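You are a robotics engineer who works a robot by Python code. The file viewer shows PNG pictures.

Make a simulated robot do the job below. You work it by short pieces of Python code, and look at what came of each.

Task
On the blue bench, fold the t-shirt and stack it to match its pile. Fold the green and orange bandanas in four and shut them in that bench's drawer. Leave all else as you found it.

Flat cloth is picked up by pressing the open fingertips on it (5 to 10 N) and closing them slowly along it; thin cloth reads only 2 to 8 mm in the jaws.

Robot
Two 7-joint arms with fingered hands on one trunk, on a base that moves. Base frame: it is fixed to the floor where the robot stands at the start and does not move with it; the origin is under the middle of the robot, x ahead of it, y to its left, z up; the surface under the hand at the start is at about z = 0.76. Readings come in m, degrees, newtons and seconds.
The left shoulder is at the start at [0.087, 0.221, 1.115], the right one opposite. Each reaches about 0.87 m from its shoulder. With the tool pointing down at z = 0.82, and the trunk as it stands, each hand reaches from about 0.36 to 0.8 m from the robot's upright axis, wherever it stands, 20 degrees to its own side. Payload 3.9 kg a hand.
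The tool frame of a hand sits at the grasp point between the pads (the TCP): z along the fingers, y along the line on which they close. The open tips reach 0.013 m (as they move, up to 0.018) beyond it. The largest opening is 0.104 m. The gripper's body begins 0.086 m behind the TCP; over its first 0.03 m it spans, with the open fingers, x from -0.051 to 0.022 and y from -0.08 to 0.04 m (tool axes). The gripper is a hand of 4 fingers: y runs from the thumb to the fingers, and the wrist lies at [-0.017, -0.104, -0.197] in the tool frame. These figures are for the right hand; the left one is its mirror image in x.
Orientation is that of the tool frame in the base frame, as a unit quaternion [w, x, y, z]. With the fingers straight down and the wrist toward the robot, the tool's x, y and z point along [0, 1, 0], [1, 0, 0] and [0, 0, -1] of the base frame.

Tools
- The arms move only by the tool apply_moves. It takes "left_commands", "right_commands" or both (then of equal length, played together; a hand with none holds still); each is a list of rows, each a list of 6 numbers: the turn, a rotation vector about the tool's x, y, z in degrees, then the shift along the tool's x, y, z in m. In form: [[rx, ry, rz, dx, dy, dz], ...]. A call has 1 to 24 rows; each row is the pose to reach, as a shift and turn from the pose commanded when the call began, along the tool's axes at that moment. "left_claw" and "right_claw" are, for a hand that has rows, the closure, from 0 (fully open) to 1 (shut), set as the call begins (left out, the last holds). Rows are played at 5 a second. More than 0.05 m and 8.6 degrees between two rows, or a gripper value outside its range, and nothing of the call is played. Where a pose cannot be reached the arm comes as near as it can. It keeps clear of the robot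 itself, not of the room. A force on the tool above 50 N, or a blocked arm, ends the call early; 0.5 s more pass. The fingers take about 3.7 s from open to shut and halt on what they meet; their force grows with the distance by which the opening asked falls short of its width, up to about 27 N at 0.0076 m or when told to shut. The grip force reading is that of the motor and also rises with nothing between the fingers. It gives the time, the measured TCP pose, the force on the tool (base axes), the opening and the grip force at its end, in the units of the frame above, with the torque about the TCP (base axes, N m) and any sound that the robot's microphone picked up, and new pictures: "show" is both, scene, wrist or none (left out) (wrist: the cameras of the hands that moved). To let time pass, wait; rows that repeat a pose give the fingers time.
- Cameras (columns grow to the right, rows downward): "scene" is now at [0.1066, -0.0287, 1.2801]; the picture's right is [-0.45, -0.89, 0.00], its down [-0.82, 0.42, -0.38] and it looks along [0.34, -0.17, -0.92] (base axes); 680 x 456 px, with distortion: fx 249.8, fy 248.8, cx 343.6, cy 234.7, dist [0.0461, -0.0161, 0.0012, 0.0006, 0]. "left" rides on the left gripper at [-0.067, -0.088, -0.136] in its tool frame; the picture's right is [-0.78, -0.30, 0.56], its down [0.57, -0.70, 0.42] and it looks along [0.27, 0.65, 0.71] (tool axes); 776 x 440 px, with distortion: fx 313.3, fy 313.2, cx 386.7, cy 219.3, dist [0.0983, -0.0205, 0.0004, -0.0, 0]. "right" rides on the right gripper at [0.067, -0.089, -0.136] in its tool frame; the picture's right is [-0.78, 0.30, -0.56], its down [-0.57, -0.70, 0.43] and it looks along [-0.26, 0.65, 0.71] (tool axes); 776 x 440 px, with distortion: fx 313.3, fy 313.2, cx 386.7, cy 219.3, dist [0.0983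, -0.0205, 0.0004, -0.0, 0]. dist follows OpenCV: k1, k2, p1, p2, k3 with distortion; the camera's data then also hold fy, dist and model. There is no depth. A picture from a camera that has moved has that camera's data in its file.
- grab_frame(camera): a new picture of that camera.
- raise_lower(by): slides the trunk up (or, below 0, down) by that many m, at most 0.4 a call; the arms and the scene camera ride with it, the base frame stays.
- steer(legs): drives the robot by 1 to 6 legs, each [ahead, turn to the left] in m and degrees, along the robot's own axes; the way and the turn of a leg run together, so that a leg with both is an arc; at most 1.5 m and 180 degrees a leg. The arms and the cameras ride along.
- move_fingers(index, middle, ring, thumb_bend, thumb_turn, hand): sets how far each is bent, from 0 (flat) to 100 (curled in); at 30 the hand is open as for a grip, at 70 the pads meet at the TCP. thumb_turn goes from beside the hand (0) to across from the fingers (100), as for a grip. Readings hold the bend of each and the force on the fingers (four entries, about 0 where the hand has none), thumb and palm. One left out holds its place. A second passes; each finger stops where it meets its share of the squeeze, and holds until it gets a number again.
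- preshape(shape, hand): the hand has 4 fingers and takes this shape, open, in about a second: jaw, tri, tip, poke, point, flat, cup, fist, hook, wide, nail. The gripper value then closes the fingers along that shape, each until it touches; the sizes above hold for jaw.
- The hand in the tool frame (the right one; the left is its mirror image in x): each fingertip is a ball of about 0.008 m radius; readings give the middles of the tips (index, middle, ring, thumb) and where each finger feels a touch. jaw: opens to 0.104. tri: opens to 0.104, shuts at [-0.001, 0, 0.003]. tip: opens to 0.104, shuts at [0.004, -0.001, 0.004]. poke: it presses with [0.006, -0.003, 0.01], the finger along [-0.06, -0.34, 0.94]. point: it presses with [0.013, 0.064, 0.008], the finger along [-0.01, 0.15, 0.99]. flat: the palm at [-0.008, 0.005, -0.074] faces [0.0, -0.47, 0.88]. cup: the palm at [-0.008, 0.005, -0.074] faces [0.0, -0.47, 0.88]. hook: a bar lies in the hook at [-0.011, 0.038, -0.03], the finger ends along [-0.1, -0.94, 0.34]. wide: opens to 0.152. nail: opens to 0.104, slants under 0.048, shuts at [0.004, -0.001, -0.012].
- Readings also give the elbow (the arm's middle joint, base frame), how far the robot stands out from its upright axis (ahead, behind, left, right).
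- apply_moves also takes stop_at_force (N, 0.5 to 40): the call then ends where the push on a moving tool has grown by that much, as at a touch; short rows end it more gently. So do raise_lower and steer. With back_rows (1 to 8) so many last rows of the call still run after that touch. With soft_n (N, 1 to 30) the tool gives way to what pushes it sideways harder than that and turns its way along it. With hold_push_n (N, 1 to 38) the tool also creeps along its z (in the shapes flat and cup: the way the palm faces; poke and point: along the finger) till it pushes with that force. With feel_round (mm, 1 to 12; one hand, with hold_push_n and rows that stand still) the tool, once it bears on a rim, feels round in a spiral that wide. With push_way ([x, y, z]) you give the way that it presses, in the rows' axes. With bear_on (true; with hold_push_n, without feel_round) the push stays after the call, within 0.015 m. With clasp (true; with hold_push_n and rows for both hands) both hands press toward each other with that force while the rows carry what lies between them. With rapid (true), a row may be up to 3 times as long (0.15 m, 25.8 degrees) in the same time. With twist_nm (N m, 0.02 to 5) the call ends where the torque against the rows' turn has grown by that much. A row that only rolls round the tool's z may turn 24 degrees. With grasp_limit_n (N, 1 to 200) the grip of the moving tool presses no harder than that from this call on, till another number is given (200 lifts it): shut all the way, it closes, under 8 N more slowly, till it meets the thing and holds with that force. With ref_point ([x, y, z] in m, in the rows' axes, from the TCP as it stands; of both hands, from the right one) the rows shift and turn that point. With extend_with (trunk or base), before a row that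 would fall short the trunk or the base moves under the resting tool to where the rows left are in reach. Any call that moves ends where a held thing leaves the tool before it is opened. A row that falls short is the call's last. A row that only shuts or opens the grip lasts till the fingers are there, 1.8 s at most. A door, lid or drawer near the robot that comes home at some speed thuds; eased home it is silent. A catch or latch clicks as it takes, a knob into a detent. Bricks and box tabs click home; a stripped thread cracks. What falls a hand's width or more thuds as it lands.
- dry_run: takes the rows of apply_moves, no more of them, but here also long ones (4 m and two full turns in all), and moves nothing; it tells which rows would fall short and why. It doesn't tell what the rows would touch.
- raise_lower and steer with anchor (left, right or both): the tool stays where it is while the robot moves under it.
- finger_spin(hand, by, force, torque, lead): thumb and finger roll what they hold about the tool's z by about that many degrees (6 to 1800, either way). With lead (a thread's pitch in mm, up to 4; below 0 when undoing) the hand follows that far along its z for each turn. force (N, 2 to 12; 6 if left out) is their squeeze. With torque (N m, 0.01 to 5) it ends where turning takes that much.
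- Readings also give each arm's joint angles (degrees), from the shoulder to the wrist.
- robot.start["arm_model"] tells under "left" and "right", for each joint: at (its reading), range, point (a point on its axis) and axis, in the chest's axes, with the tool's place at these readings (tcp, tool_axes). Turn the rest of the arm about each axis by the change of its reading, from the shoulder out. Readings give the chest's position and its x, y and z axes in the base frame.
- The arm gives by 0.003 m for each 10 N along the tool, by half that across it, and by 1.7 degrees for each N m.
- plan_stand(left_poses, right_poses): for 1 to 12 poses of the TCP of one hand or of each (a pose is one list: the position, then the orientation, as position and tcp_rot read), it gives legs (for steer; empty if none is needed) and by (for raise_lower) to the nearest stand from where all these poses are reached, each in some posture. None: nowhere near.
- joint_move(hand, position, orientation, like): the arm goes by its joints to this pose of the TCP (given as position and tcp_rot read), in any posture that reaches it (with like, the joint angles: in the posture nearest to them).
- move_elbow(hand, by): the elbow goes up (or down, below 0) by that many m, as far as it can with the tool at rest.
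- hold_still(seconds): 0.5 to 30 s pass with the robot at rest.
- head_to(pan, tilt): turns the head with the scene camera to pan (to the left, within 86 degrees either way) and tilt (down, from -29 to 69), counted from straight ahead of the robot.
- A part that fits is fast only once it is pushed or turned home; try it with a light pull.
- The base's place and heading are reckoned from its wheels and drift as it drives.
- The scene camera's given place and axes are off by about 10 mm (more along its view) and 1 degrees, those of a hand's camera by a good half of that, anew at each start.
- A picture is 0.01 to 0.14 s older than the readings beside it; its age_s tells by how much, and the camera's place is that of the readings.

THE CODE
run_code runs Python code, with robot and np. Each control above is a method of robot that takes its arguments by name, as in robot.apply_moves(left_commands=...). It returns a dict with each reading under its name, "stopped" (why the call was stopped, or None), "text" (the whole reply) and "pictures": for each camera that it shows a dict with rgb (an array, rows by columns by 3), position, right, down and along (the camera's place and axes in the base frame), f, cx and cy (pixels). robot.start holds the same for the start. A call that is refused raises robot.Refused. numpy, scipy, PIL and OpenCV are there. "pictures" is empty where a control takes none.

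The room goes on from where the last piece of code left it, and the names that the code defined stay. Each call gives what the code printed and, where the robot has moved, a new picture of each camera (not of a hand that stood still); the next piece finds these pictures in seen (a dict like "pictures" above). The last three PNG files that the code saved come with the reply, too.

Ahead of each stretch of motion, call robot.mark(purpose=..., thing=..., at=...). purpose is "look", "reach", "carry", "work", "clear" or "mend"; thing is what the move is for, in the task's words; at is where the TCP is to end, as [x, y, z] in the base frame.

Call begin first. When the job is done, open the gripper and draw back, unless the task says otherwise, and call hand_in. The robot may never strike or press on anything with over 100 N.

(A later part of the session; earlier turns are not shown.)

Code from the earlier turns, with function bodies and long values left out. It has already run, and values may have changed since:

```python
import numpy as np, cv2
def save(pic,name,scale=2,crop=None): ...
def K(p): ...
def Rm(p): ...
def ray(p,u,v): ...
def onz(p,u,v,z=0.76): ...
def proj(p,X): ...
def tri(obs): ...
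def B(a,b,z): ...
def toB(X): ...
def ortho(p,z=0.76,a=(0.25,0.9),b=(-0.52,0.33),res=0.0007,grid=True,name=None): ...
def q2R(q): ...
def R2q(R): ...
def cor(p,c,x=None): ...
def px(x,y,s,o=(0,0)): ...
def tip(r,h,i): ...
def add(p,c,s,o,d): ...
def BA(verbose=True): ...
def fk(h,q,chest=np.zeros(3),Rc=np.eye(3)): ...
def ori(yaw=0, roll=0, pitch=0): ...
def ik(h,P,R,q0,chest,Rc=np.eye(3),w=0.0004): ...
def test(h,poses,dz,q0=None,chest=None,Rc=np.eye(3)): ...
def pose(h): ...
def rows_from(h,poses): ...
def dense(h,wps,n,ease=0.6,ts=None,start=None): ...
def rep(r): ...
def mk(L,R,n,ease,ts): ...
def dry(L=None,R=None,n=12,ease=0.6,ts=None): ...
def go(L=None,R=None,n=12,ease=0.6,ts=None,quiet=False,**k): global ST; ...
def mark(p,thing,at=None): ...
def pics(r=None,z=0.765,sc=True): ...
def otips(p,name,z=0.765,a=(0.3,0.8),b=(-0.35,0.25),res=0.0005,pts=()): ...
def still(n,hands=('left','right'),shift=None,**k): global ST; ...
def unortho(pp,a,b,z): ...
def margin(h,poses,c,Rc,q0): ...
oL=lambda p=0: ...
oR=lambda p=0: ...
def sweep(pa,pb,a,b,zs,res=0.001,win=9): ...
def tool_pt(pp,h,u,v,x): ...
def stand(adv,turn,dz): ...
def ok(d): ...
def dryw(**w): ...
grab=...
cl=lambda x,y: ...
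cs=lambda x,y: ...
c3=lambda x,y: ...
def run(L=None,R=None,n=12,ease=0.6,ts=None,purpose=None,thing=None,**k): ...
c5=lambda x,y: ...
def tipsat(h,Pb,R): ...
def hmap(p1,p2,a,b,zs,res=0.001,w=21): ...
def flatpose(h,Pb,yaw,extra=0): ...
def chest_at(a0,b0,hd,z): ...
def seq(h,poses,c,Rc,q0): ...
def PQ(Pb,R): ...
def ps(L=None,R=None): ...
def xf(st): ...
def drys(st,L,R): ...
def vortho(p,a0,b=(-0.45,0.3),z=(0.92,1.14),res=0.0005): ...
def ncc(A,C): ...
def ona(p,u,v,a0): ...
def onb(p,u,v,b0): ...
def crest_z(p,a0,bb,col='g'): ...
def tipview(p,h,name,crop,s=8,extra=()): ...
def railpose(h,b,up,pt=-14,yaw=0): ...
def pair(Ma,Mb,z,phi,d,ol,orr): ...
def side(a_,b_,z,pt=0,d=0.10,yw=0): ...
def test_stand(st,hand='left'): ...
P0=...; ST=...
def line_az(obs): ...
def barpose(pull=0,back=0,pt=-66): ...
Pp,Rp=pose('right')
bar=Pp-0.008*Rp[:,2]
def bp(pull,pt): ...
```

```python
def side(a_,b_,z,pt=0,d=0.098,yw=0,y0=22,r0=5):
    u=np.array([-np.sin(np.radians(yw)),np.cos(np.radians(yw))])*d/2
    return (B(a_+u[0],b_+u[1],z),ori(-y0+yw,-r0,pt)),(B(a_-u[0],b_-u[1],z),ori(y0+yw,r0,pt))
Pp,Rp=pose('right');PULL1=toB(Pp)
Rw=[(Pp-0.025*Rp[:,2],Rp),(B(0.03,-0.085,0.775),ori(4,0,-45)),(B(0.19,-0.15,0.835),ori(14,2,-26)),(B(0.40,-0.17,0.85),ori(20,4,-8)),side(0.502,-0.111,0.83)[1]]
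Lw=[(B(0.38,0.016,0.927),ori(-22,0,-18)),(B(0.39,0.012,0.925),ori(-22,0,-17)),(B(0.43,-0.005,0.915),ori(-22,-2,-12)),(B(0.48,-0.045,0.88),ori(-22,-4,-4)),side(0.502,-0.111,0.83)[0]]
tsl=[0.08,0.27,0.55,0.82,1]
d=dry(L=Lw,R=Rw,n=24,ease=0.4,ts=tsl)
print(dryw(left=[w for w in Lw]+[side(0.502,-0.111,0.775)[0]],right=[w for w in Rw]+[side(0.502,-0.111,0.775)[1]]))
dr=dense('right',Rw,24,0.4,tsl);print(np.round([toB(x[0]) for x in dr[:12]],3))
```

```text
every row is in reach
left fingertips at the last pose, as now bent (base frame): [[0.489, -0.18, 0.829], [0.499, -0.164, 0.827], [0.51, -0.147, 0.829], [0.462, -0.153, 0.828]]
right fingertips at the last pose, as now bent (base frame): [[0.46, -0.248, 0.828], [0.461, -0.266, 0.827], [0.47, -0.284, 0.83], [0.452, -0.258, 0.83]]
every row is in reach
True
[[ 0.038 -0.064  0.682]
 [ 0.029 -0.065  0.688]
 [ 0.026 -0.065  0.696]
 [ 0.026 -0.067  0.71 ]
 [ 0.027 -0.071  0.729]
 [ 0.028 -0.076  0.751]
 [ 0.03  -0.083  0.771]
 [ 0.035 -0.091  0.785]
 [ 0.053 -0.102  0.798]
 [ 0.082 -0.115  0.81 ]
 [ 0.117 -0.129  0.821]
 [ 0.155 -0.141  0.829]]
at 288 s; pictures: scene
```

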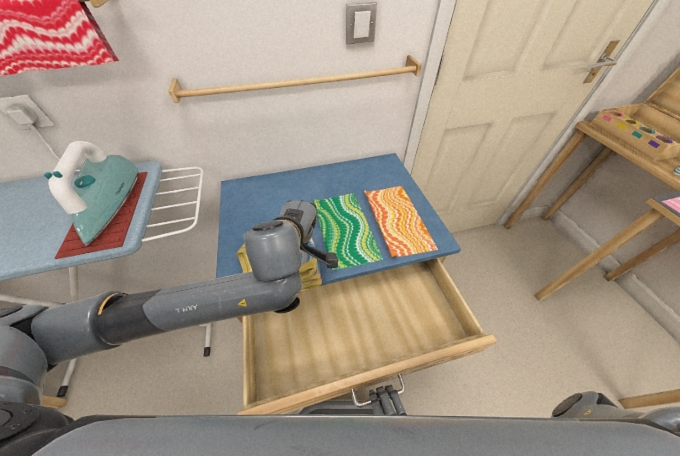

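```python
mark('clear','drawer',Rw[0][0])
still(3,hands=('right',),shift={'right':-0.004*Rp[:,2]},right_claw=0.8)
if run(R=[(Pp-0.027*Rp[:,2],Rp),(B(0.024,-0.072,0.735),ori(2,0,-52))],n=7,ease=0.3,ts=[0.42,1],purpose='clear',thing='drawer'):
    tsl=[0.12,0.45,0.78,1]
    if run(L=Lw[1:],R=[(B(0.04,-0.09,0.782),ori(4,0,-44))]+Rw[2:],n=20,ease=0.45,ts=tsl,purpose='reach',thing='green bandana',left_claw=0.67,right_claw=0.67,show='both'):
        P=pics()
        otips(P['left'],'l.png',z=0.764,a=(0.33,0.68),b=(-0.24,0.02),res=0.0004);otips(P['right'],'r.png',z=0.764,a=(0.33,0.68),b=(-0.24,0.02),res=0.0004);otips(P['scene'],'s.png',z=0.764,a=(0.33,0.68),b=(-0.40,0.02),res=0.0004)
```

```text
stopped: None t 288.9
  left P [0.3758 0.0172 0.9282] z [ 0.31 -0.01 -0.95] y [ 0.88 -0.37  0.29] F [0.  0.8 0.4] gap 0.021 grip 0.0 ff [0.1, 0.0, 0.1, 0.0, 0.1, 0.0] 
      q [28.9, 56.7, -61.4, 136.6, -3.1, -80.6, 73.5] elb [0.19 0.42 1.05]
  right P [ 0.0393 -0.0639  0.6842] z [ 0.85  0.   -0.53] y [ 0.53 -0.    0.85] F [0.7 0.1 0.1] gap 0.0227 grip 0.0 ff [0.1, 0.1, 0.1, 0.0, 0.0, 0.0] 
      q [9.9, 31.7, -117.7, 74.3, -88.8, -105.4, 138.7] elb [-0.11 -0.32  0.93]
  extra {"right joints allow a turn about the tool's z of": [0.0, -240.0]}
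  base [-0.1156, 0.0732, -26.8] chest [-0.1145, 0.0712, 1.1895]
stopped: None t 292.4
  left P [0.3761 0.0172 0.9281] z [ 0.31 -0.01 -0.95] y [ 0.88 -0.37  0.29] F [0.2 0.7 0.4] gap 0.021 grip 0.2 ff [0.0, 0.0, 0.1, 0.0, 0.1, 0.0] 
      q [28.9, 56.7, -61.4, 136.6, -3.2, -80.5, 73.5] elb [0.19 0.42 1.05]
  right P [ 0.024  -0.072   0.7353] z [ 0.78  0.   -0.62] y [0.62 0.03 0.78] F [ 0.4 -0.2  0.2] gap 0.0218 grip 0.0 ff [0.0, 0.1, 0.0, 0.0, 0.0, 0.1] 
      q [-45.1, 40.2, -47.4, 99.4, -145.2, -57.8, 150.2] elb [-0.34 -0.28  1.02]
  extra {"right joints allow a turn about the tool's z of": [0.0, -140.0]}
  base [-0.1156, 0.0731, -26.8] chest [-0.114, 0.0711, 1.1903]
stopped: None t 297.2
  left P [ 0.5016 -0.0621  0.8298] z [ 0.   -0.08 -1.  ] y [ 0.93 -0.37  0.03] F [0.2 0.1 0.1] gap 0.0336 grip 0.1 ff [0.0, 0.0, 0.0, 0.0, 0.1, 0.0] 
      q [42.5, 37.9, -59.4, 95.1, 24.1, -60.5, 62.8] elb [0.24 0.31 1.03]
  right P [ 0.5017 -0.16    0.8337] z [ 0.01  0.08 -1.  ] y [0.93 0.37 0.04] F [0.2 0.1 0.3] gap 0.0339 grip 0.1 ff [0.1, 0.0, 0.1, 0.0, 0.1, 0.1] 
      q [52.6, 38.4, -62.9, 84.9, 54.8, -44.4, 22.2] elb [ 0.09 -0.37  1.07]
  extra {"left joints allow a turn about the tool's z of": [110.0, -50.0], "right joints allow a turn about the tool's z of": [40.0, -60.0]}
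  base [-0.1156, 0.0731, -26.8] chest [-0.1142, 0.0709, 1.1894]
at 297 s; pictures: scene, right, left, l.png, r.png, s.png
```

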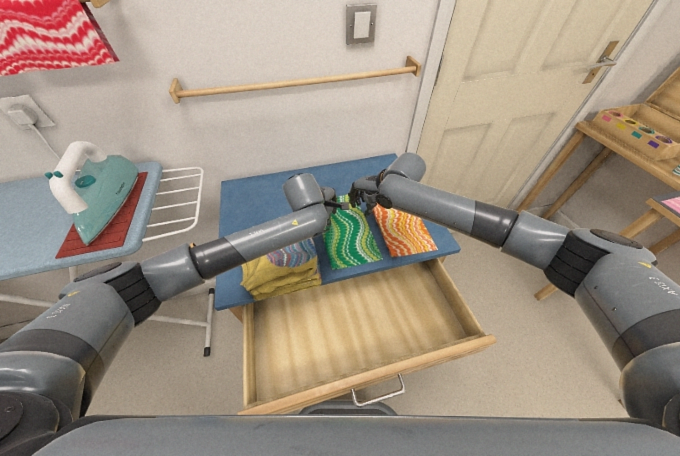

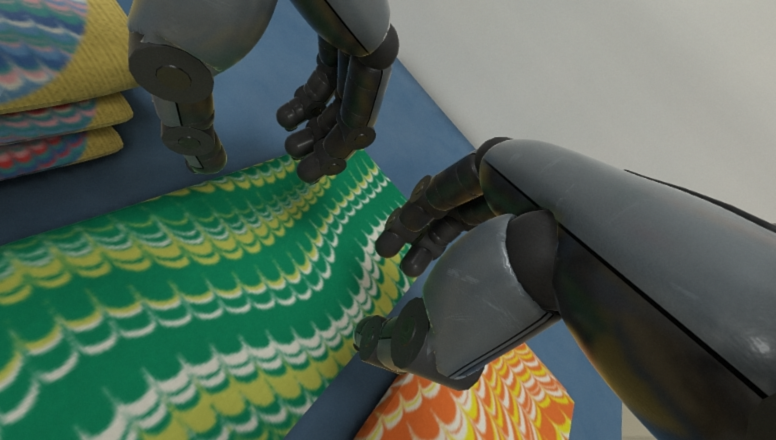

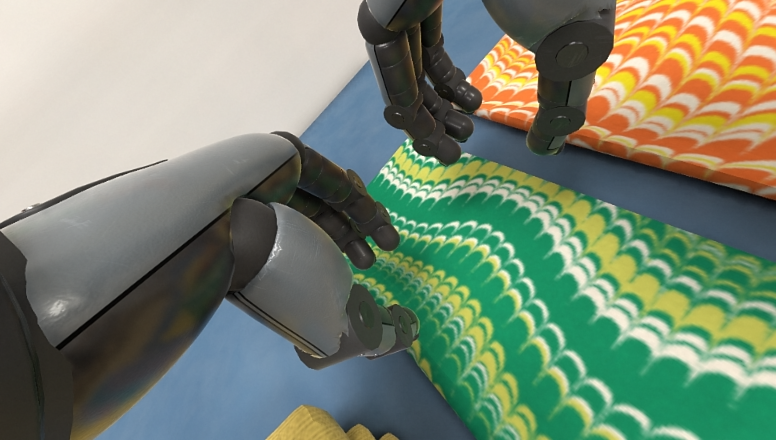

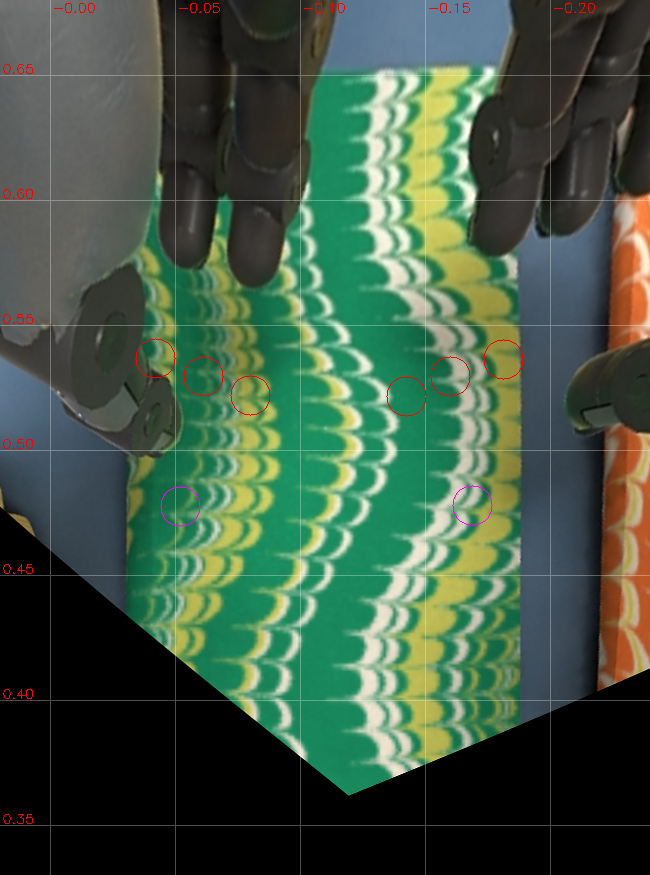

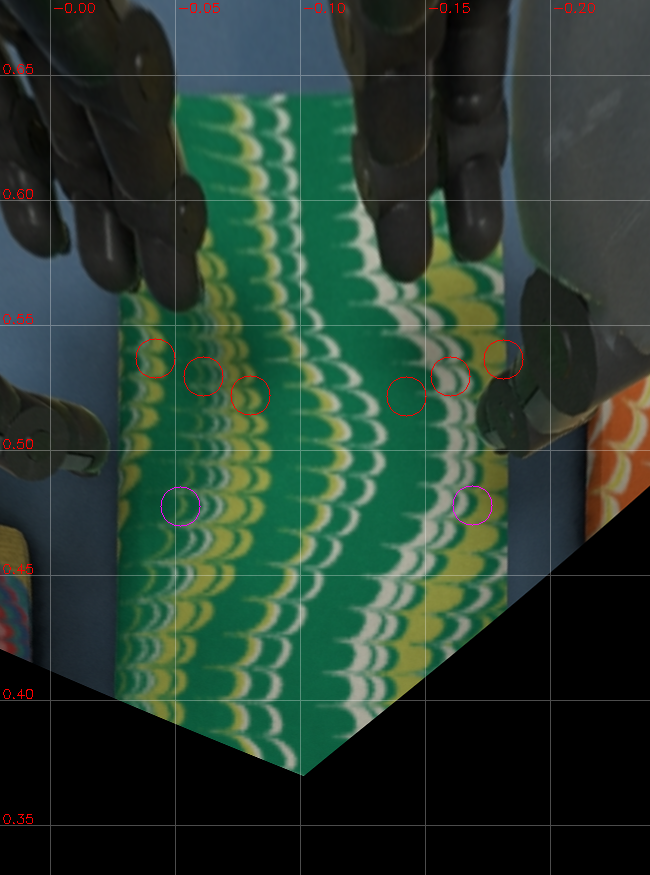

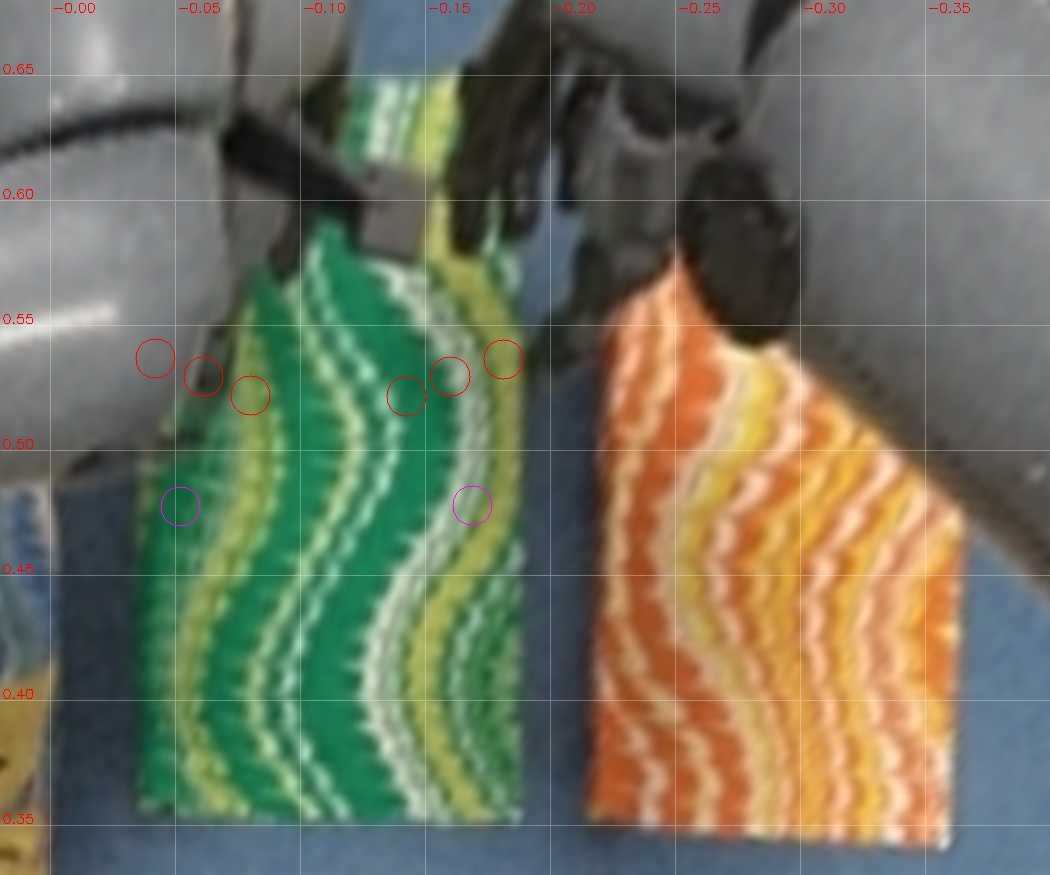

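```python
otips(P0['left'],'l.png',z=0.763,a=(0.33,0.42),b=(-0.24,-0.02),res=0.00018)
otips(P0['right'],'r.png',z=0.763,a=(0.32,0.42),b=(-0.39,-0.10),res=0.0002)
```

```text
at 297 s; pictures: l.png, r.png
```

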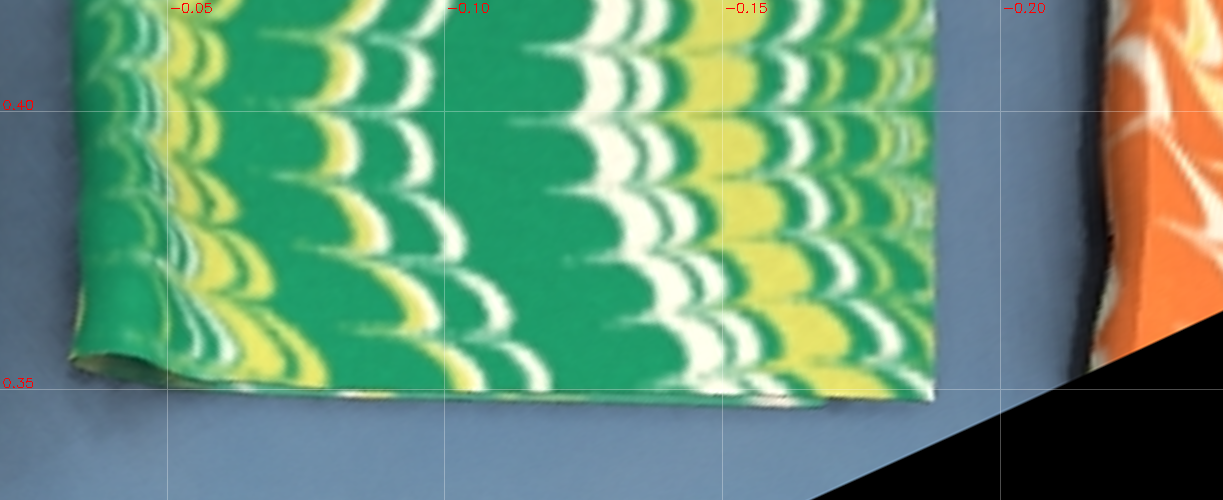

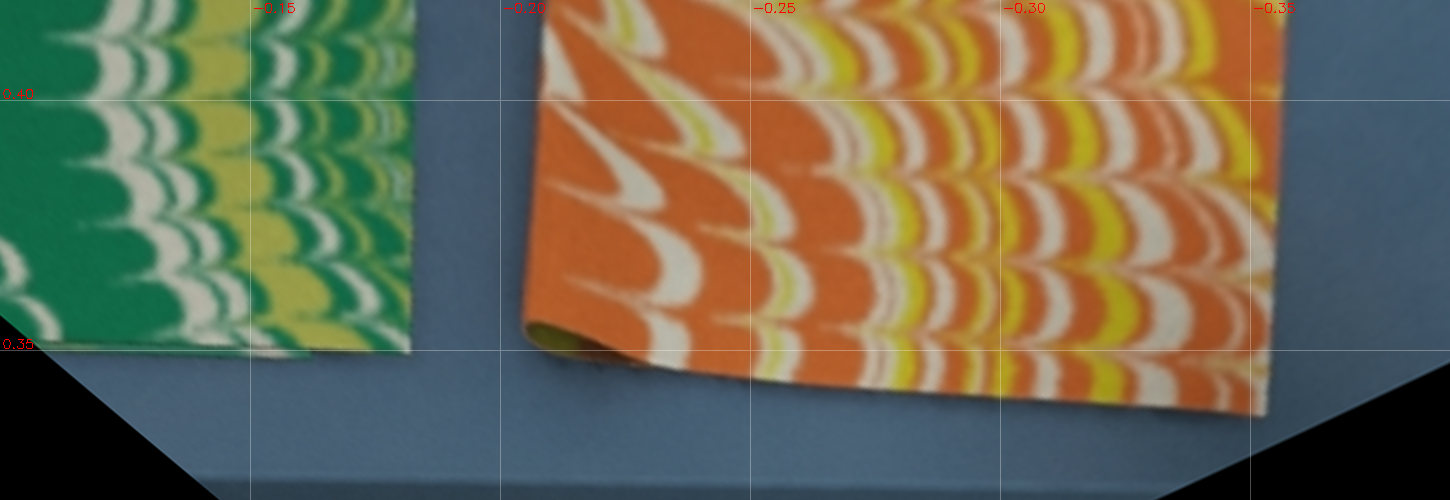

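```python
def side2(al,bl,ar,br,z,pt=0,y0=23,r0=5,zr=None):
    return (B(al,bl,z),ori(-y0,-r0,pt)),(B(ar,br,z if zr is None else zr),ori(y0,r0,pt))
l,r=side2(0.5035,-0.053,0.501,-0.145,0.781)
if run(L=[l],R=[r],n=6,purpose='reach',thing='green bandana'):
    mark('work','green bandana',l[0])
    still(6,hold_push_n=6.5,show='both')
    P=pics();otips(P['left'],'l.png',z=0.764,a=(0.40,0.62),b=(-0.24,0.02),res=0.0003);otips(P['right'],'r.png',z=0.764,a=(0.40,0.62),b=(-0.24,0.02),res=0.0003)
    for h in ('left','right'): print(np.round([toB(tip(ST,h,i)) for i in range(4)],4))
```

```text
stopped: None t 298.9
  left P [ 0.5035 -0.0526  0.7808] z [-0.   -0.09 -1.  ] y [ 0.92 -0.39  0.03] F [ 0.4  0.2 -0.3] gap 0.0336 grip 0.0 ff [0.0, 0.1, 0.1, 0.0, 0.0, 0.1] 
      q [39.2, 36.4, -60.8, 89.5, 21.3, -53.4, 61.9] elb [0.23 0.31 1.02]
  right P [ 0.5011 -0.1449  0.7808] z [-0.    0.09 -1.  ] y [0.92 0.39 0.03] F [ 0.4 -0.  -0.1] gap 0.0339 grip 0.0 ff [0.0, 0.0, 0.0, 0.0, 0.0, 0.0] 
      q [50.6, 32.9, -65.3, 77.4, 54.0, -39.6, 18.9] elb [ 0.09 -0.35  1.05]
  extra {"left joints allow a turn about the tool's z of": [40.0, -50.0], "right joints allow a turn about the tool's z of": [40.0, -50.0]}
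  base [-0.1155, 0.0731, -26.8] chest [-0.1138, 0.071, 1.1894]
stopped: None t 300.5
  left P [ 0.5032 -0.0533  0.7763] z [-0.   -0.09 -1.  ] y [ 0.92 -0.39  0.03] F [0.8 1.1 5.5] gap 0.035 grip 0.0 ff [0.0, 0.0, 0.0, 0.0, 0.0, 0.0] 
      q [39.1, 35.7, -61.0, 88.3, 21.0, -52.7, 61.7] elb [0.23 0.31 1.01]
  right P [ 0.5012 -0.1442  0.7749] z [-0.    0.09 -1.  ] y [0.92 0.39 0.03] F [ 0.1 -1.4  7.1] gap 0.033 grip 0.1 ff [0.1, 0.1, 0.1, 0.1, 0.0, 0.1] 
      q [50.6, 32.0, -65.5, 75.9, 54.0, -39.0, 18.4] elb [ 0.1  -0.34  1.05]
  extra {'left_mean force': [0.68, 0.6, 3.81], 'right_mean force': [-0.05, -0.6, 3.8], "left joints allow a turn about the tool's z of": [40.0, -50.0], "right joints allow a turn about the tool's z of": [40.0, -50.0]}
  base [-0.1155, 0.0731, -26.8] chest [-0.1155, 0.0715, 1.1894]
[[ 0.523  -0.0716  0.7731]
 [ 0.531  -0.053   0.7721]
 [ 0.5387 -0.0339  0.7745]
 [ 0.4791 -0.0431  0.7725]]
[[ 0.5204 -0.1263  0.7719]
 [ 0.5286 -0.1436  0.7711]
 [ 0.5362 -0.1645  0.773 ]
 [ 0.4773 -0.1539  0.7705]]
at 301 s; pictures: scene, right, left, l.png, r.png
```

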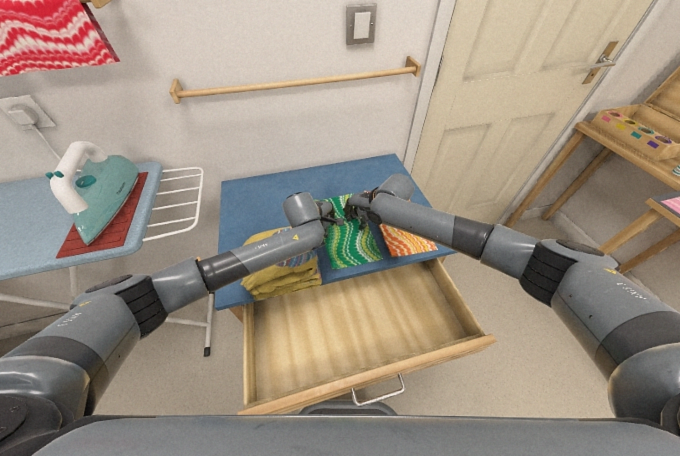

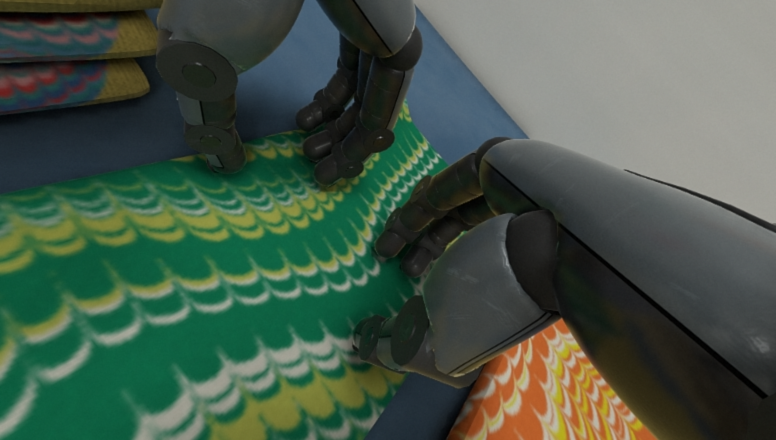

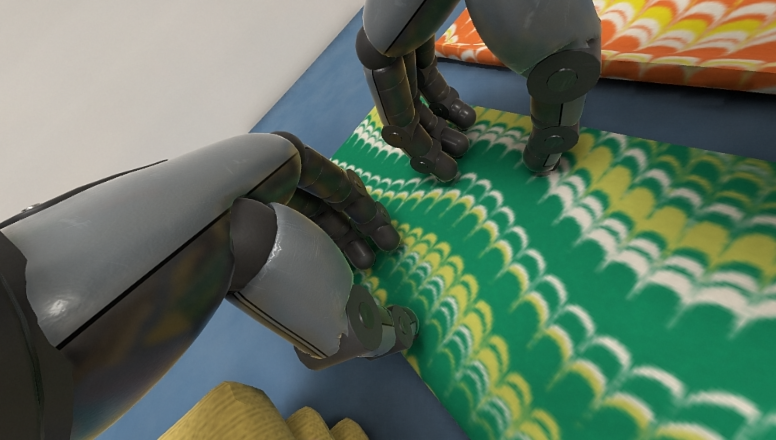

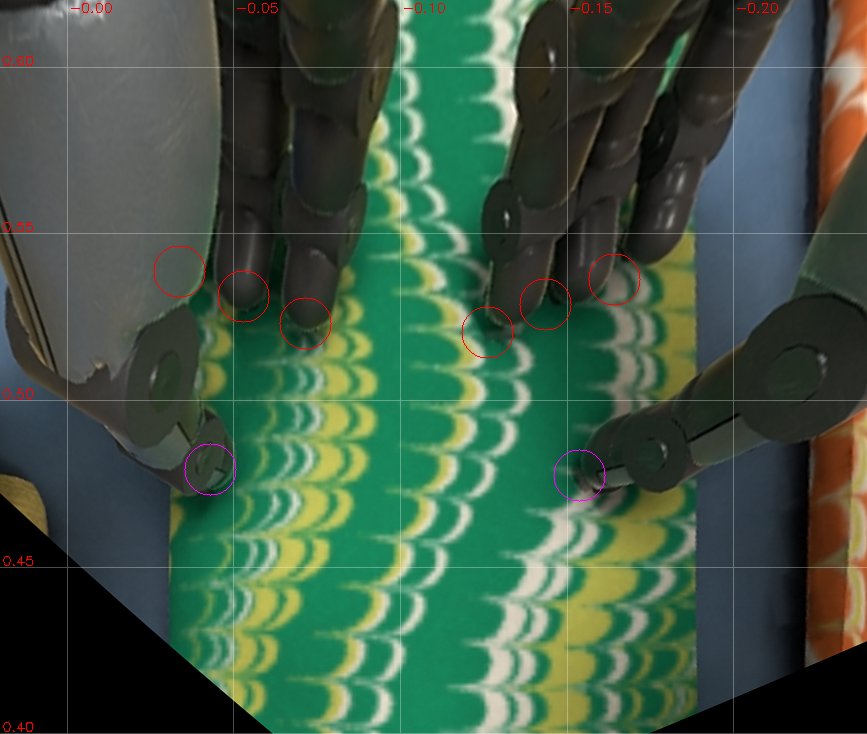

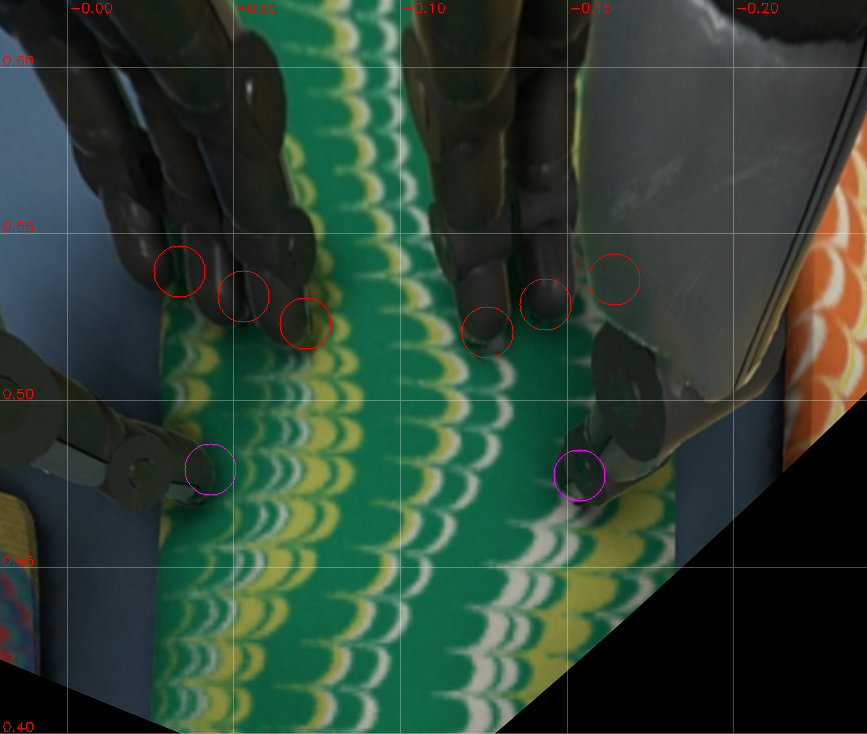

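```python
still(8,hold_push_n=6.5,left_claw=1.0,right_claw=1.0,show='both')
P=pics();save(P['left'],'l0.png',2)
if min(ST['left_gripper_force'],ST['right_gripper_force'])>15:
    l,r=side2(0.5035,-0.053,0.501,-0.145,0.83)
    if run(L=[l],R=[r],n=6,purpose='work',thing='green bandana',show='both'):
        P=pics();save(P['left'],'l.png',2);save(P['right'],'r.png',2)
```

```text
stopped: None t 304.4
  left P [ 0.5042 -0.0555  0.7768] z [ 0.  -0.1 -1. ] y [ 0.92 -0.39  0.04] F [ 0.8 -1.1  6.8] gap 0.0 grip 26.5 ff [0.1, 0.0, 0.0, 0.0, 0.1, 0.0] 
      q [39.1, 35.4, -61.0, 88.0, 20.4, -52.5, 61.9] elb [0.23 0.31 1.01]
  right P [ 0.5011 -0.1424  0.7755] z [ 0.    0.09 -1.  ] y [0.92 0.39 0.04] F [0.3 2.  7.3] gap 0.0 grip 27.4 ff [0.1, 0.0, 0.0, 0.0, 0.0, 0.0] 
      q [50.3, 32.0, -65.4, 76.2, 53.6, -38.7, 18.6] elb [ 0.09 -0.34  1.04]
  extra {'left_mean force': [0.74, -1.53, 6.51], 'right_mean force': [0.6, 1.41, 6.8], "left joints allow a turn about the tool's z of": [40.0, -50.0], "right joints allow a turn about the tool's z of": [40.0, -50.0]}
  base [-0.1156, 0.0731, -26.8] chest [-0.1157, 0.0716, 1.1894]
stopped: None t 306.3
  left P [ 0.5036 -0.0524  0.8251] z [-0.   -0.09 -1.  ] y [ 0.92 -0.4   0.03] F [ 0.7 -2.1 -0.3] gap 0.0 grip 27.4 ff [0.0, 0.0, 0.0, 0.0, 0.1, 0.0] 
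      q [40.8, 39.0, -58.0, 95.5, 25.0, -58.5, 59.9] elb [0.24 0.32 1.03]
  right P [ 0.5009 -0.1462  0.8252] z [-0.    0.09 -1.  ] y [0.92 0.39 0.03] F [-0.1  2.1  0.3] gap 0.0 grip 26.7 ff [0.1, 0.0, 0.0, 0.0, 0.0, 0.1] 
      q [52.1, 36.2, -62.6, 83.6, 54.6, -44.7, 21.1] elb [ 0.09 -0.36  1.06]
  extra {"left joints allow a turn about the tool's z of": [110.0, -50.0], "right joints allow a turn about the tool's z of": [40.0, -60.0]}
  base [-0.1156, 0.0731, -26.8] chest [-0.1139, 0.0708, 1.1896]
at 306 s; pictures: scene, right, left, l0.png, l.png, r.png
```

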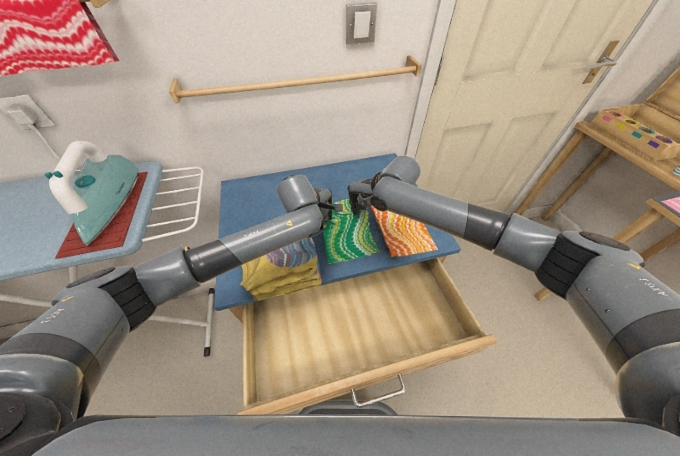

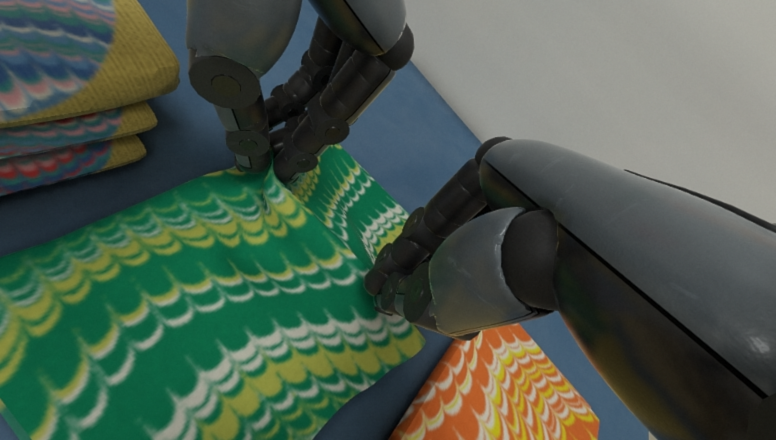

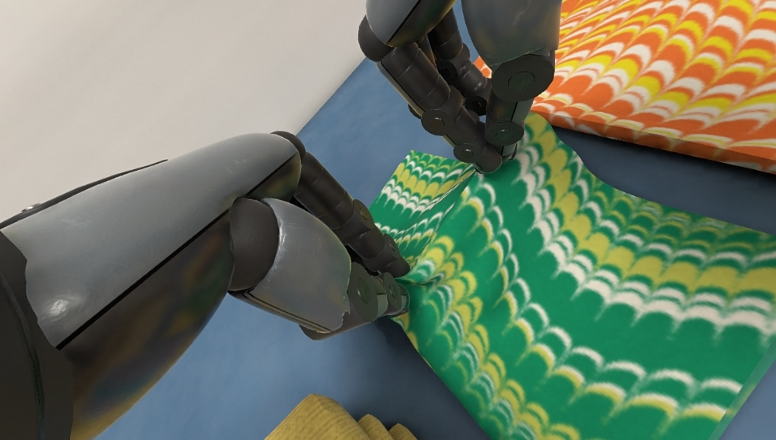

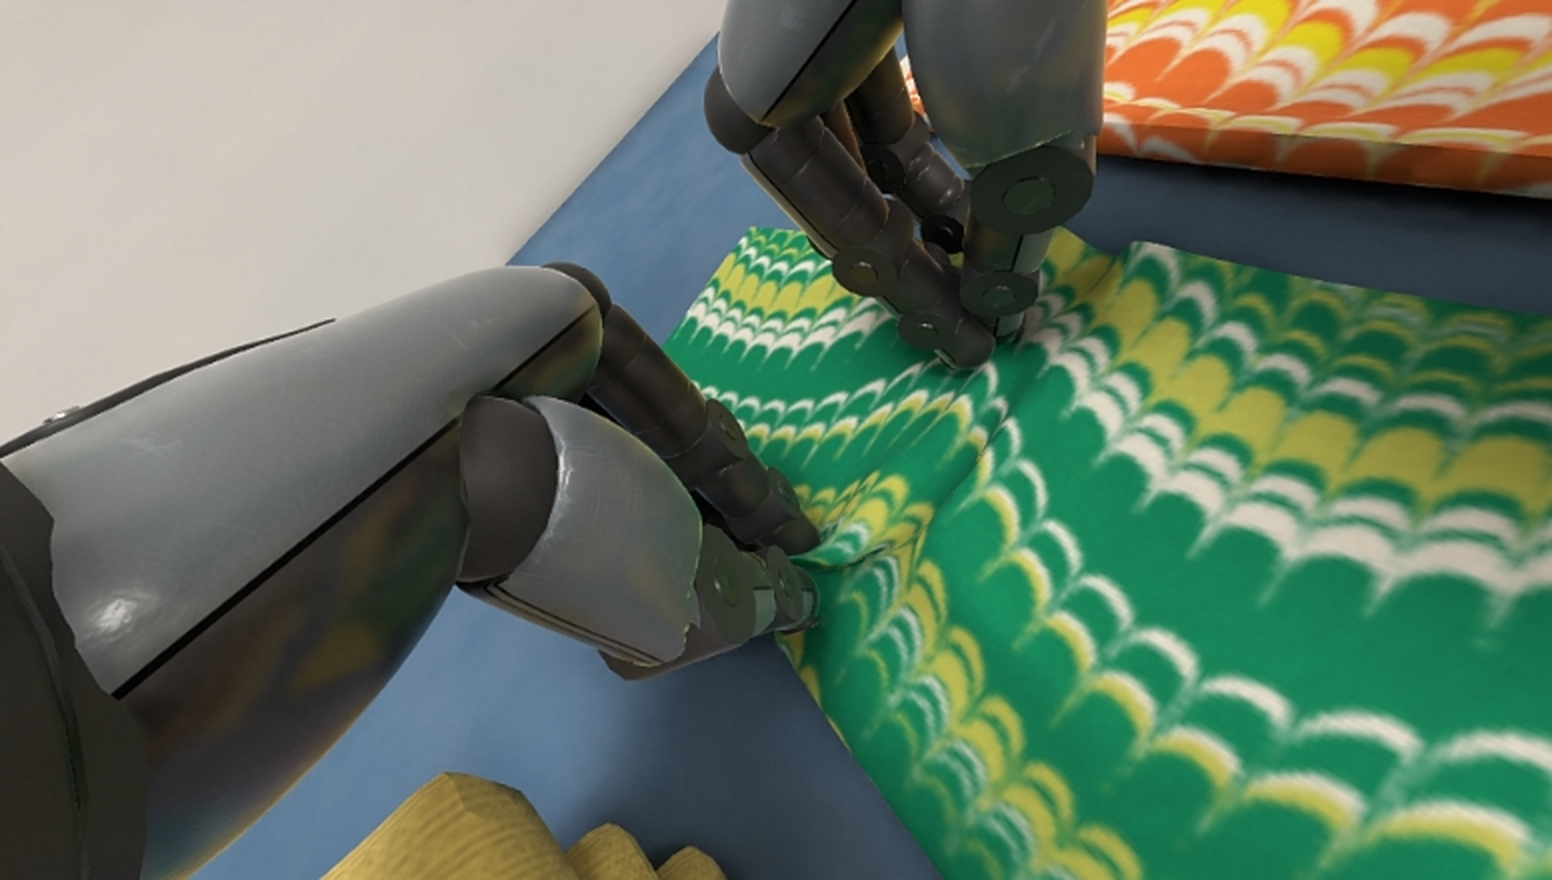

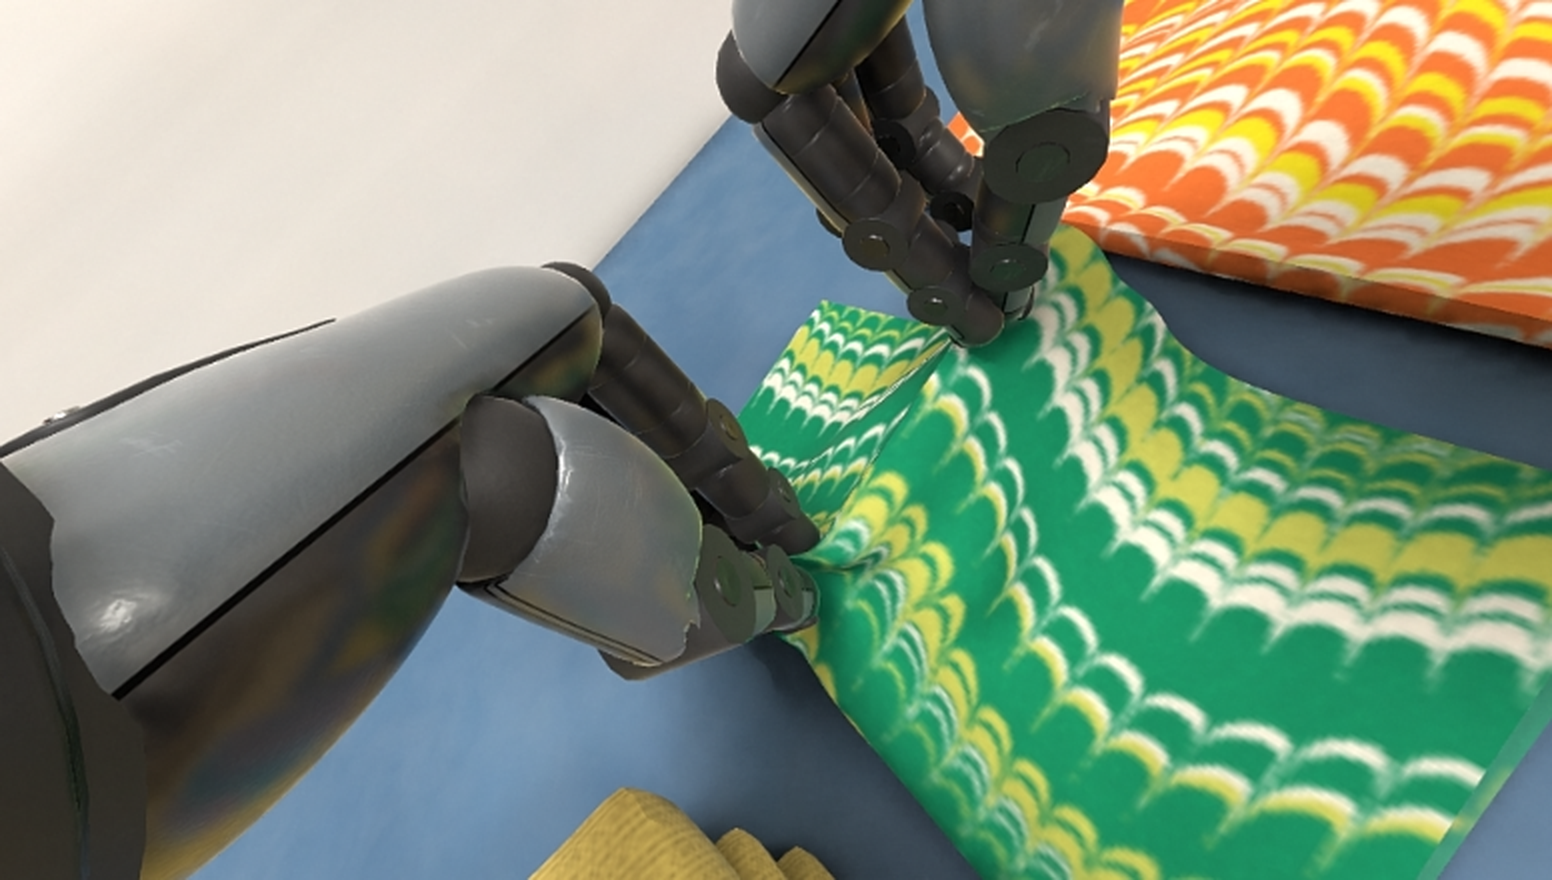

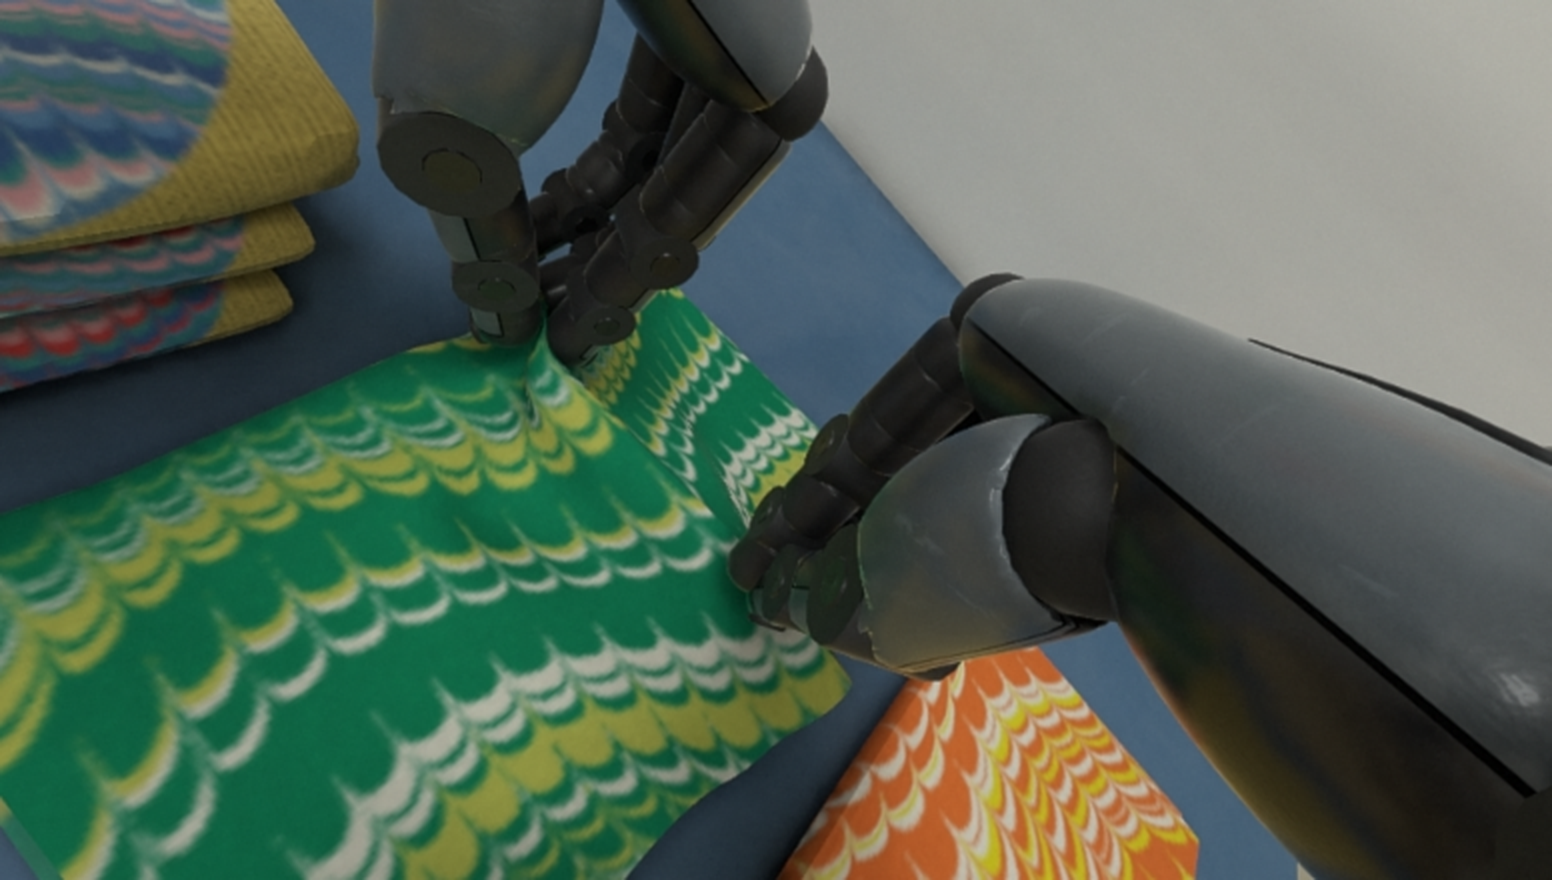

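```python
otips(P['left'],'l.png',z=0.763,a=(0.34,0.48),b=(-0.24,0.0),res=0.00025)
otips(P['right'],'r.png',z=0.763,a=(0.34,0.48),b=(-0.24,0.0),res=0.00025)
otips(P['scene'],'s.png',z=0.763,a=(0.33,0.68),b=(-0.24,0.0),res=0.0004)
```

```text
at 306 s; pictures: l.png, r.png, s.png
```

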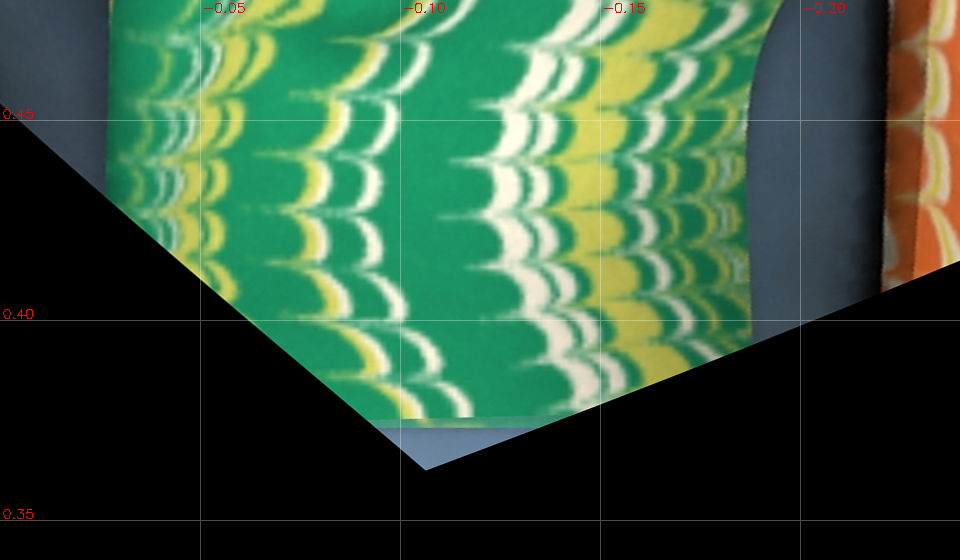

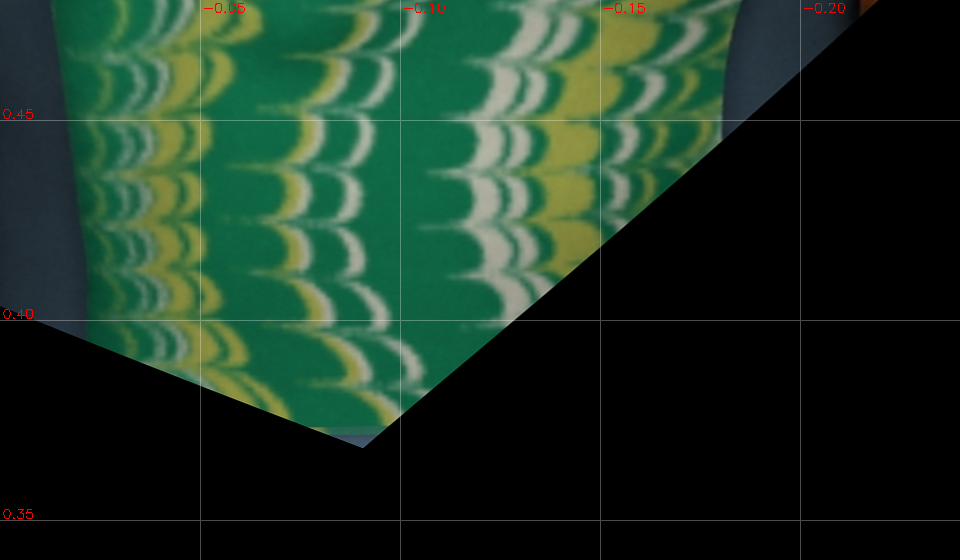

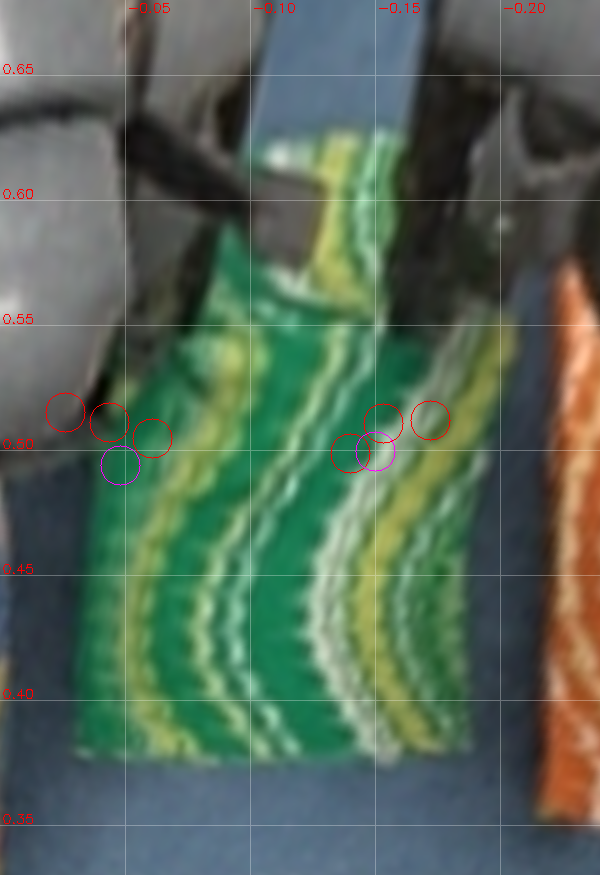

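```python
G=grab('scene','left','right')
save(G['scene'],'s.png',2);save(G['left'],'l.png',1.5);save(G['right'],'r.png',1.5)
rep(ST)
```

```text
stopped: None t 306.3
  left P [ 0.5036 -0.0524  0.8251] z [-0.   -0.09 -1.  ] y [ 0.92 -0.4   0.03] F [ 0.7 -2.1 -0.3] gap 0.0 grip 27.4 ff [0.0, 0.0, 0.0, 0.0, 0.1, 0.0] 
      q [40.8, 39.0, -58.0, 95.5, 25.0, -58.5, 59.9] elb [0.24 0.32 1.03]
  right P [ 0.5009 -0.1462  0.8252] z [-0.    0.09 -1.  ] y [0.92 0.39 0.03] F [-0.1  2.1  0.3] gap 0.0 grip 26.7 ff [0.1, 0.0, 0.0, 0.0, 0.0, 0.1] 
      q [52.1, 36.2, -62.6, 83.6, 54.6, -44.7, 21.1] elb [ 0.09 -0.36  1.06]
  extra {"left joints allow a turn about the tool's z of": [110.0, -50.0], "right joints allow a turn about the tool's z of": [40.0, -60.0]}
  base [-0.1156, 0.0731, -26.8] chest [-0.1139, 0.0708, 1.1896]
at 306 s; pictures: s.png, l.png, r.png
```

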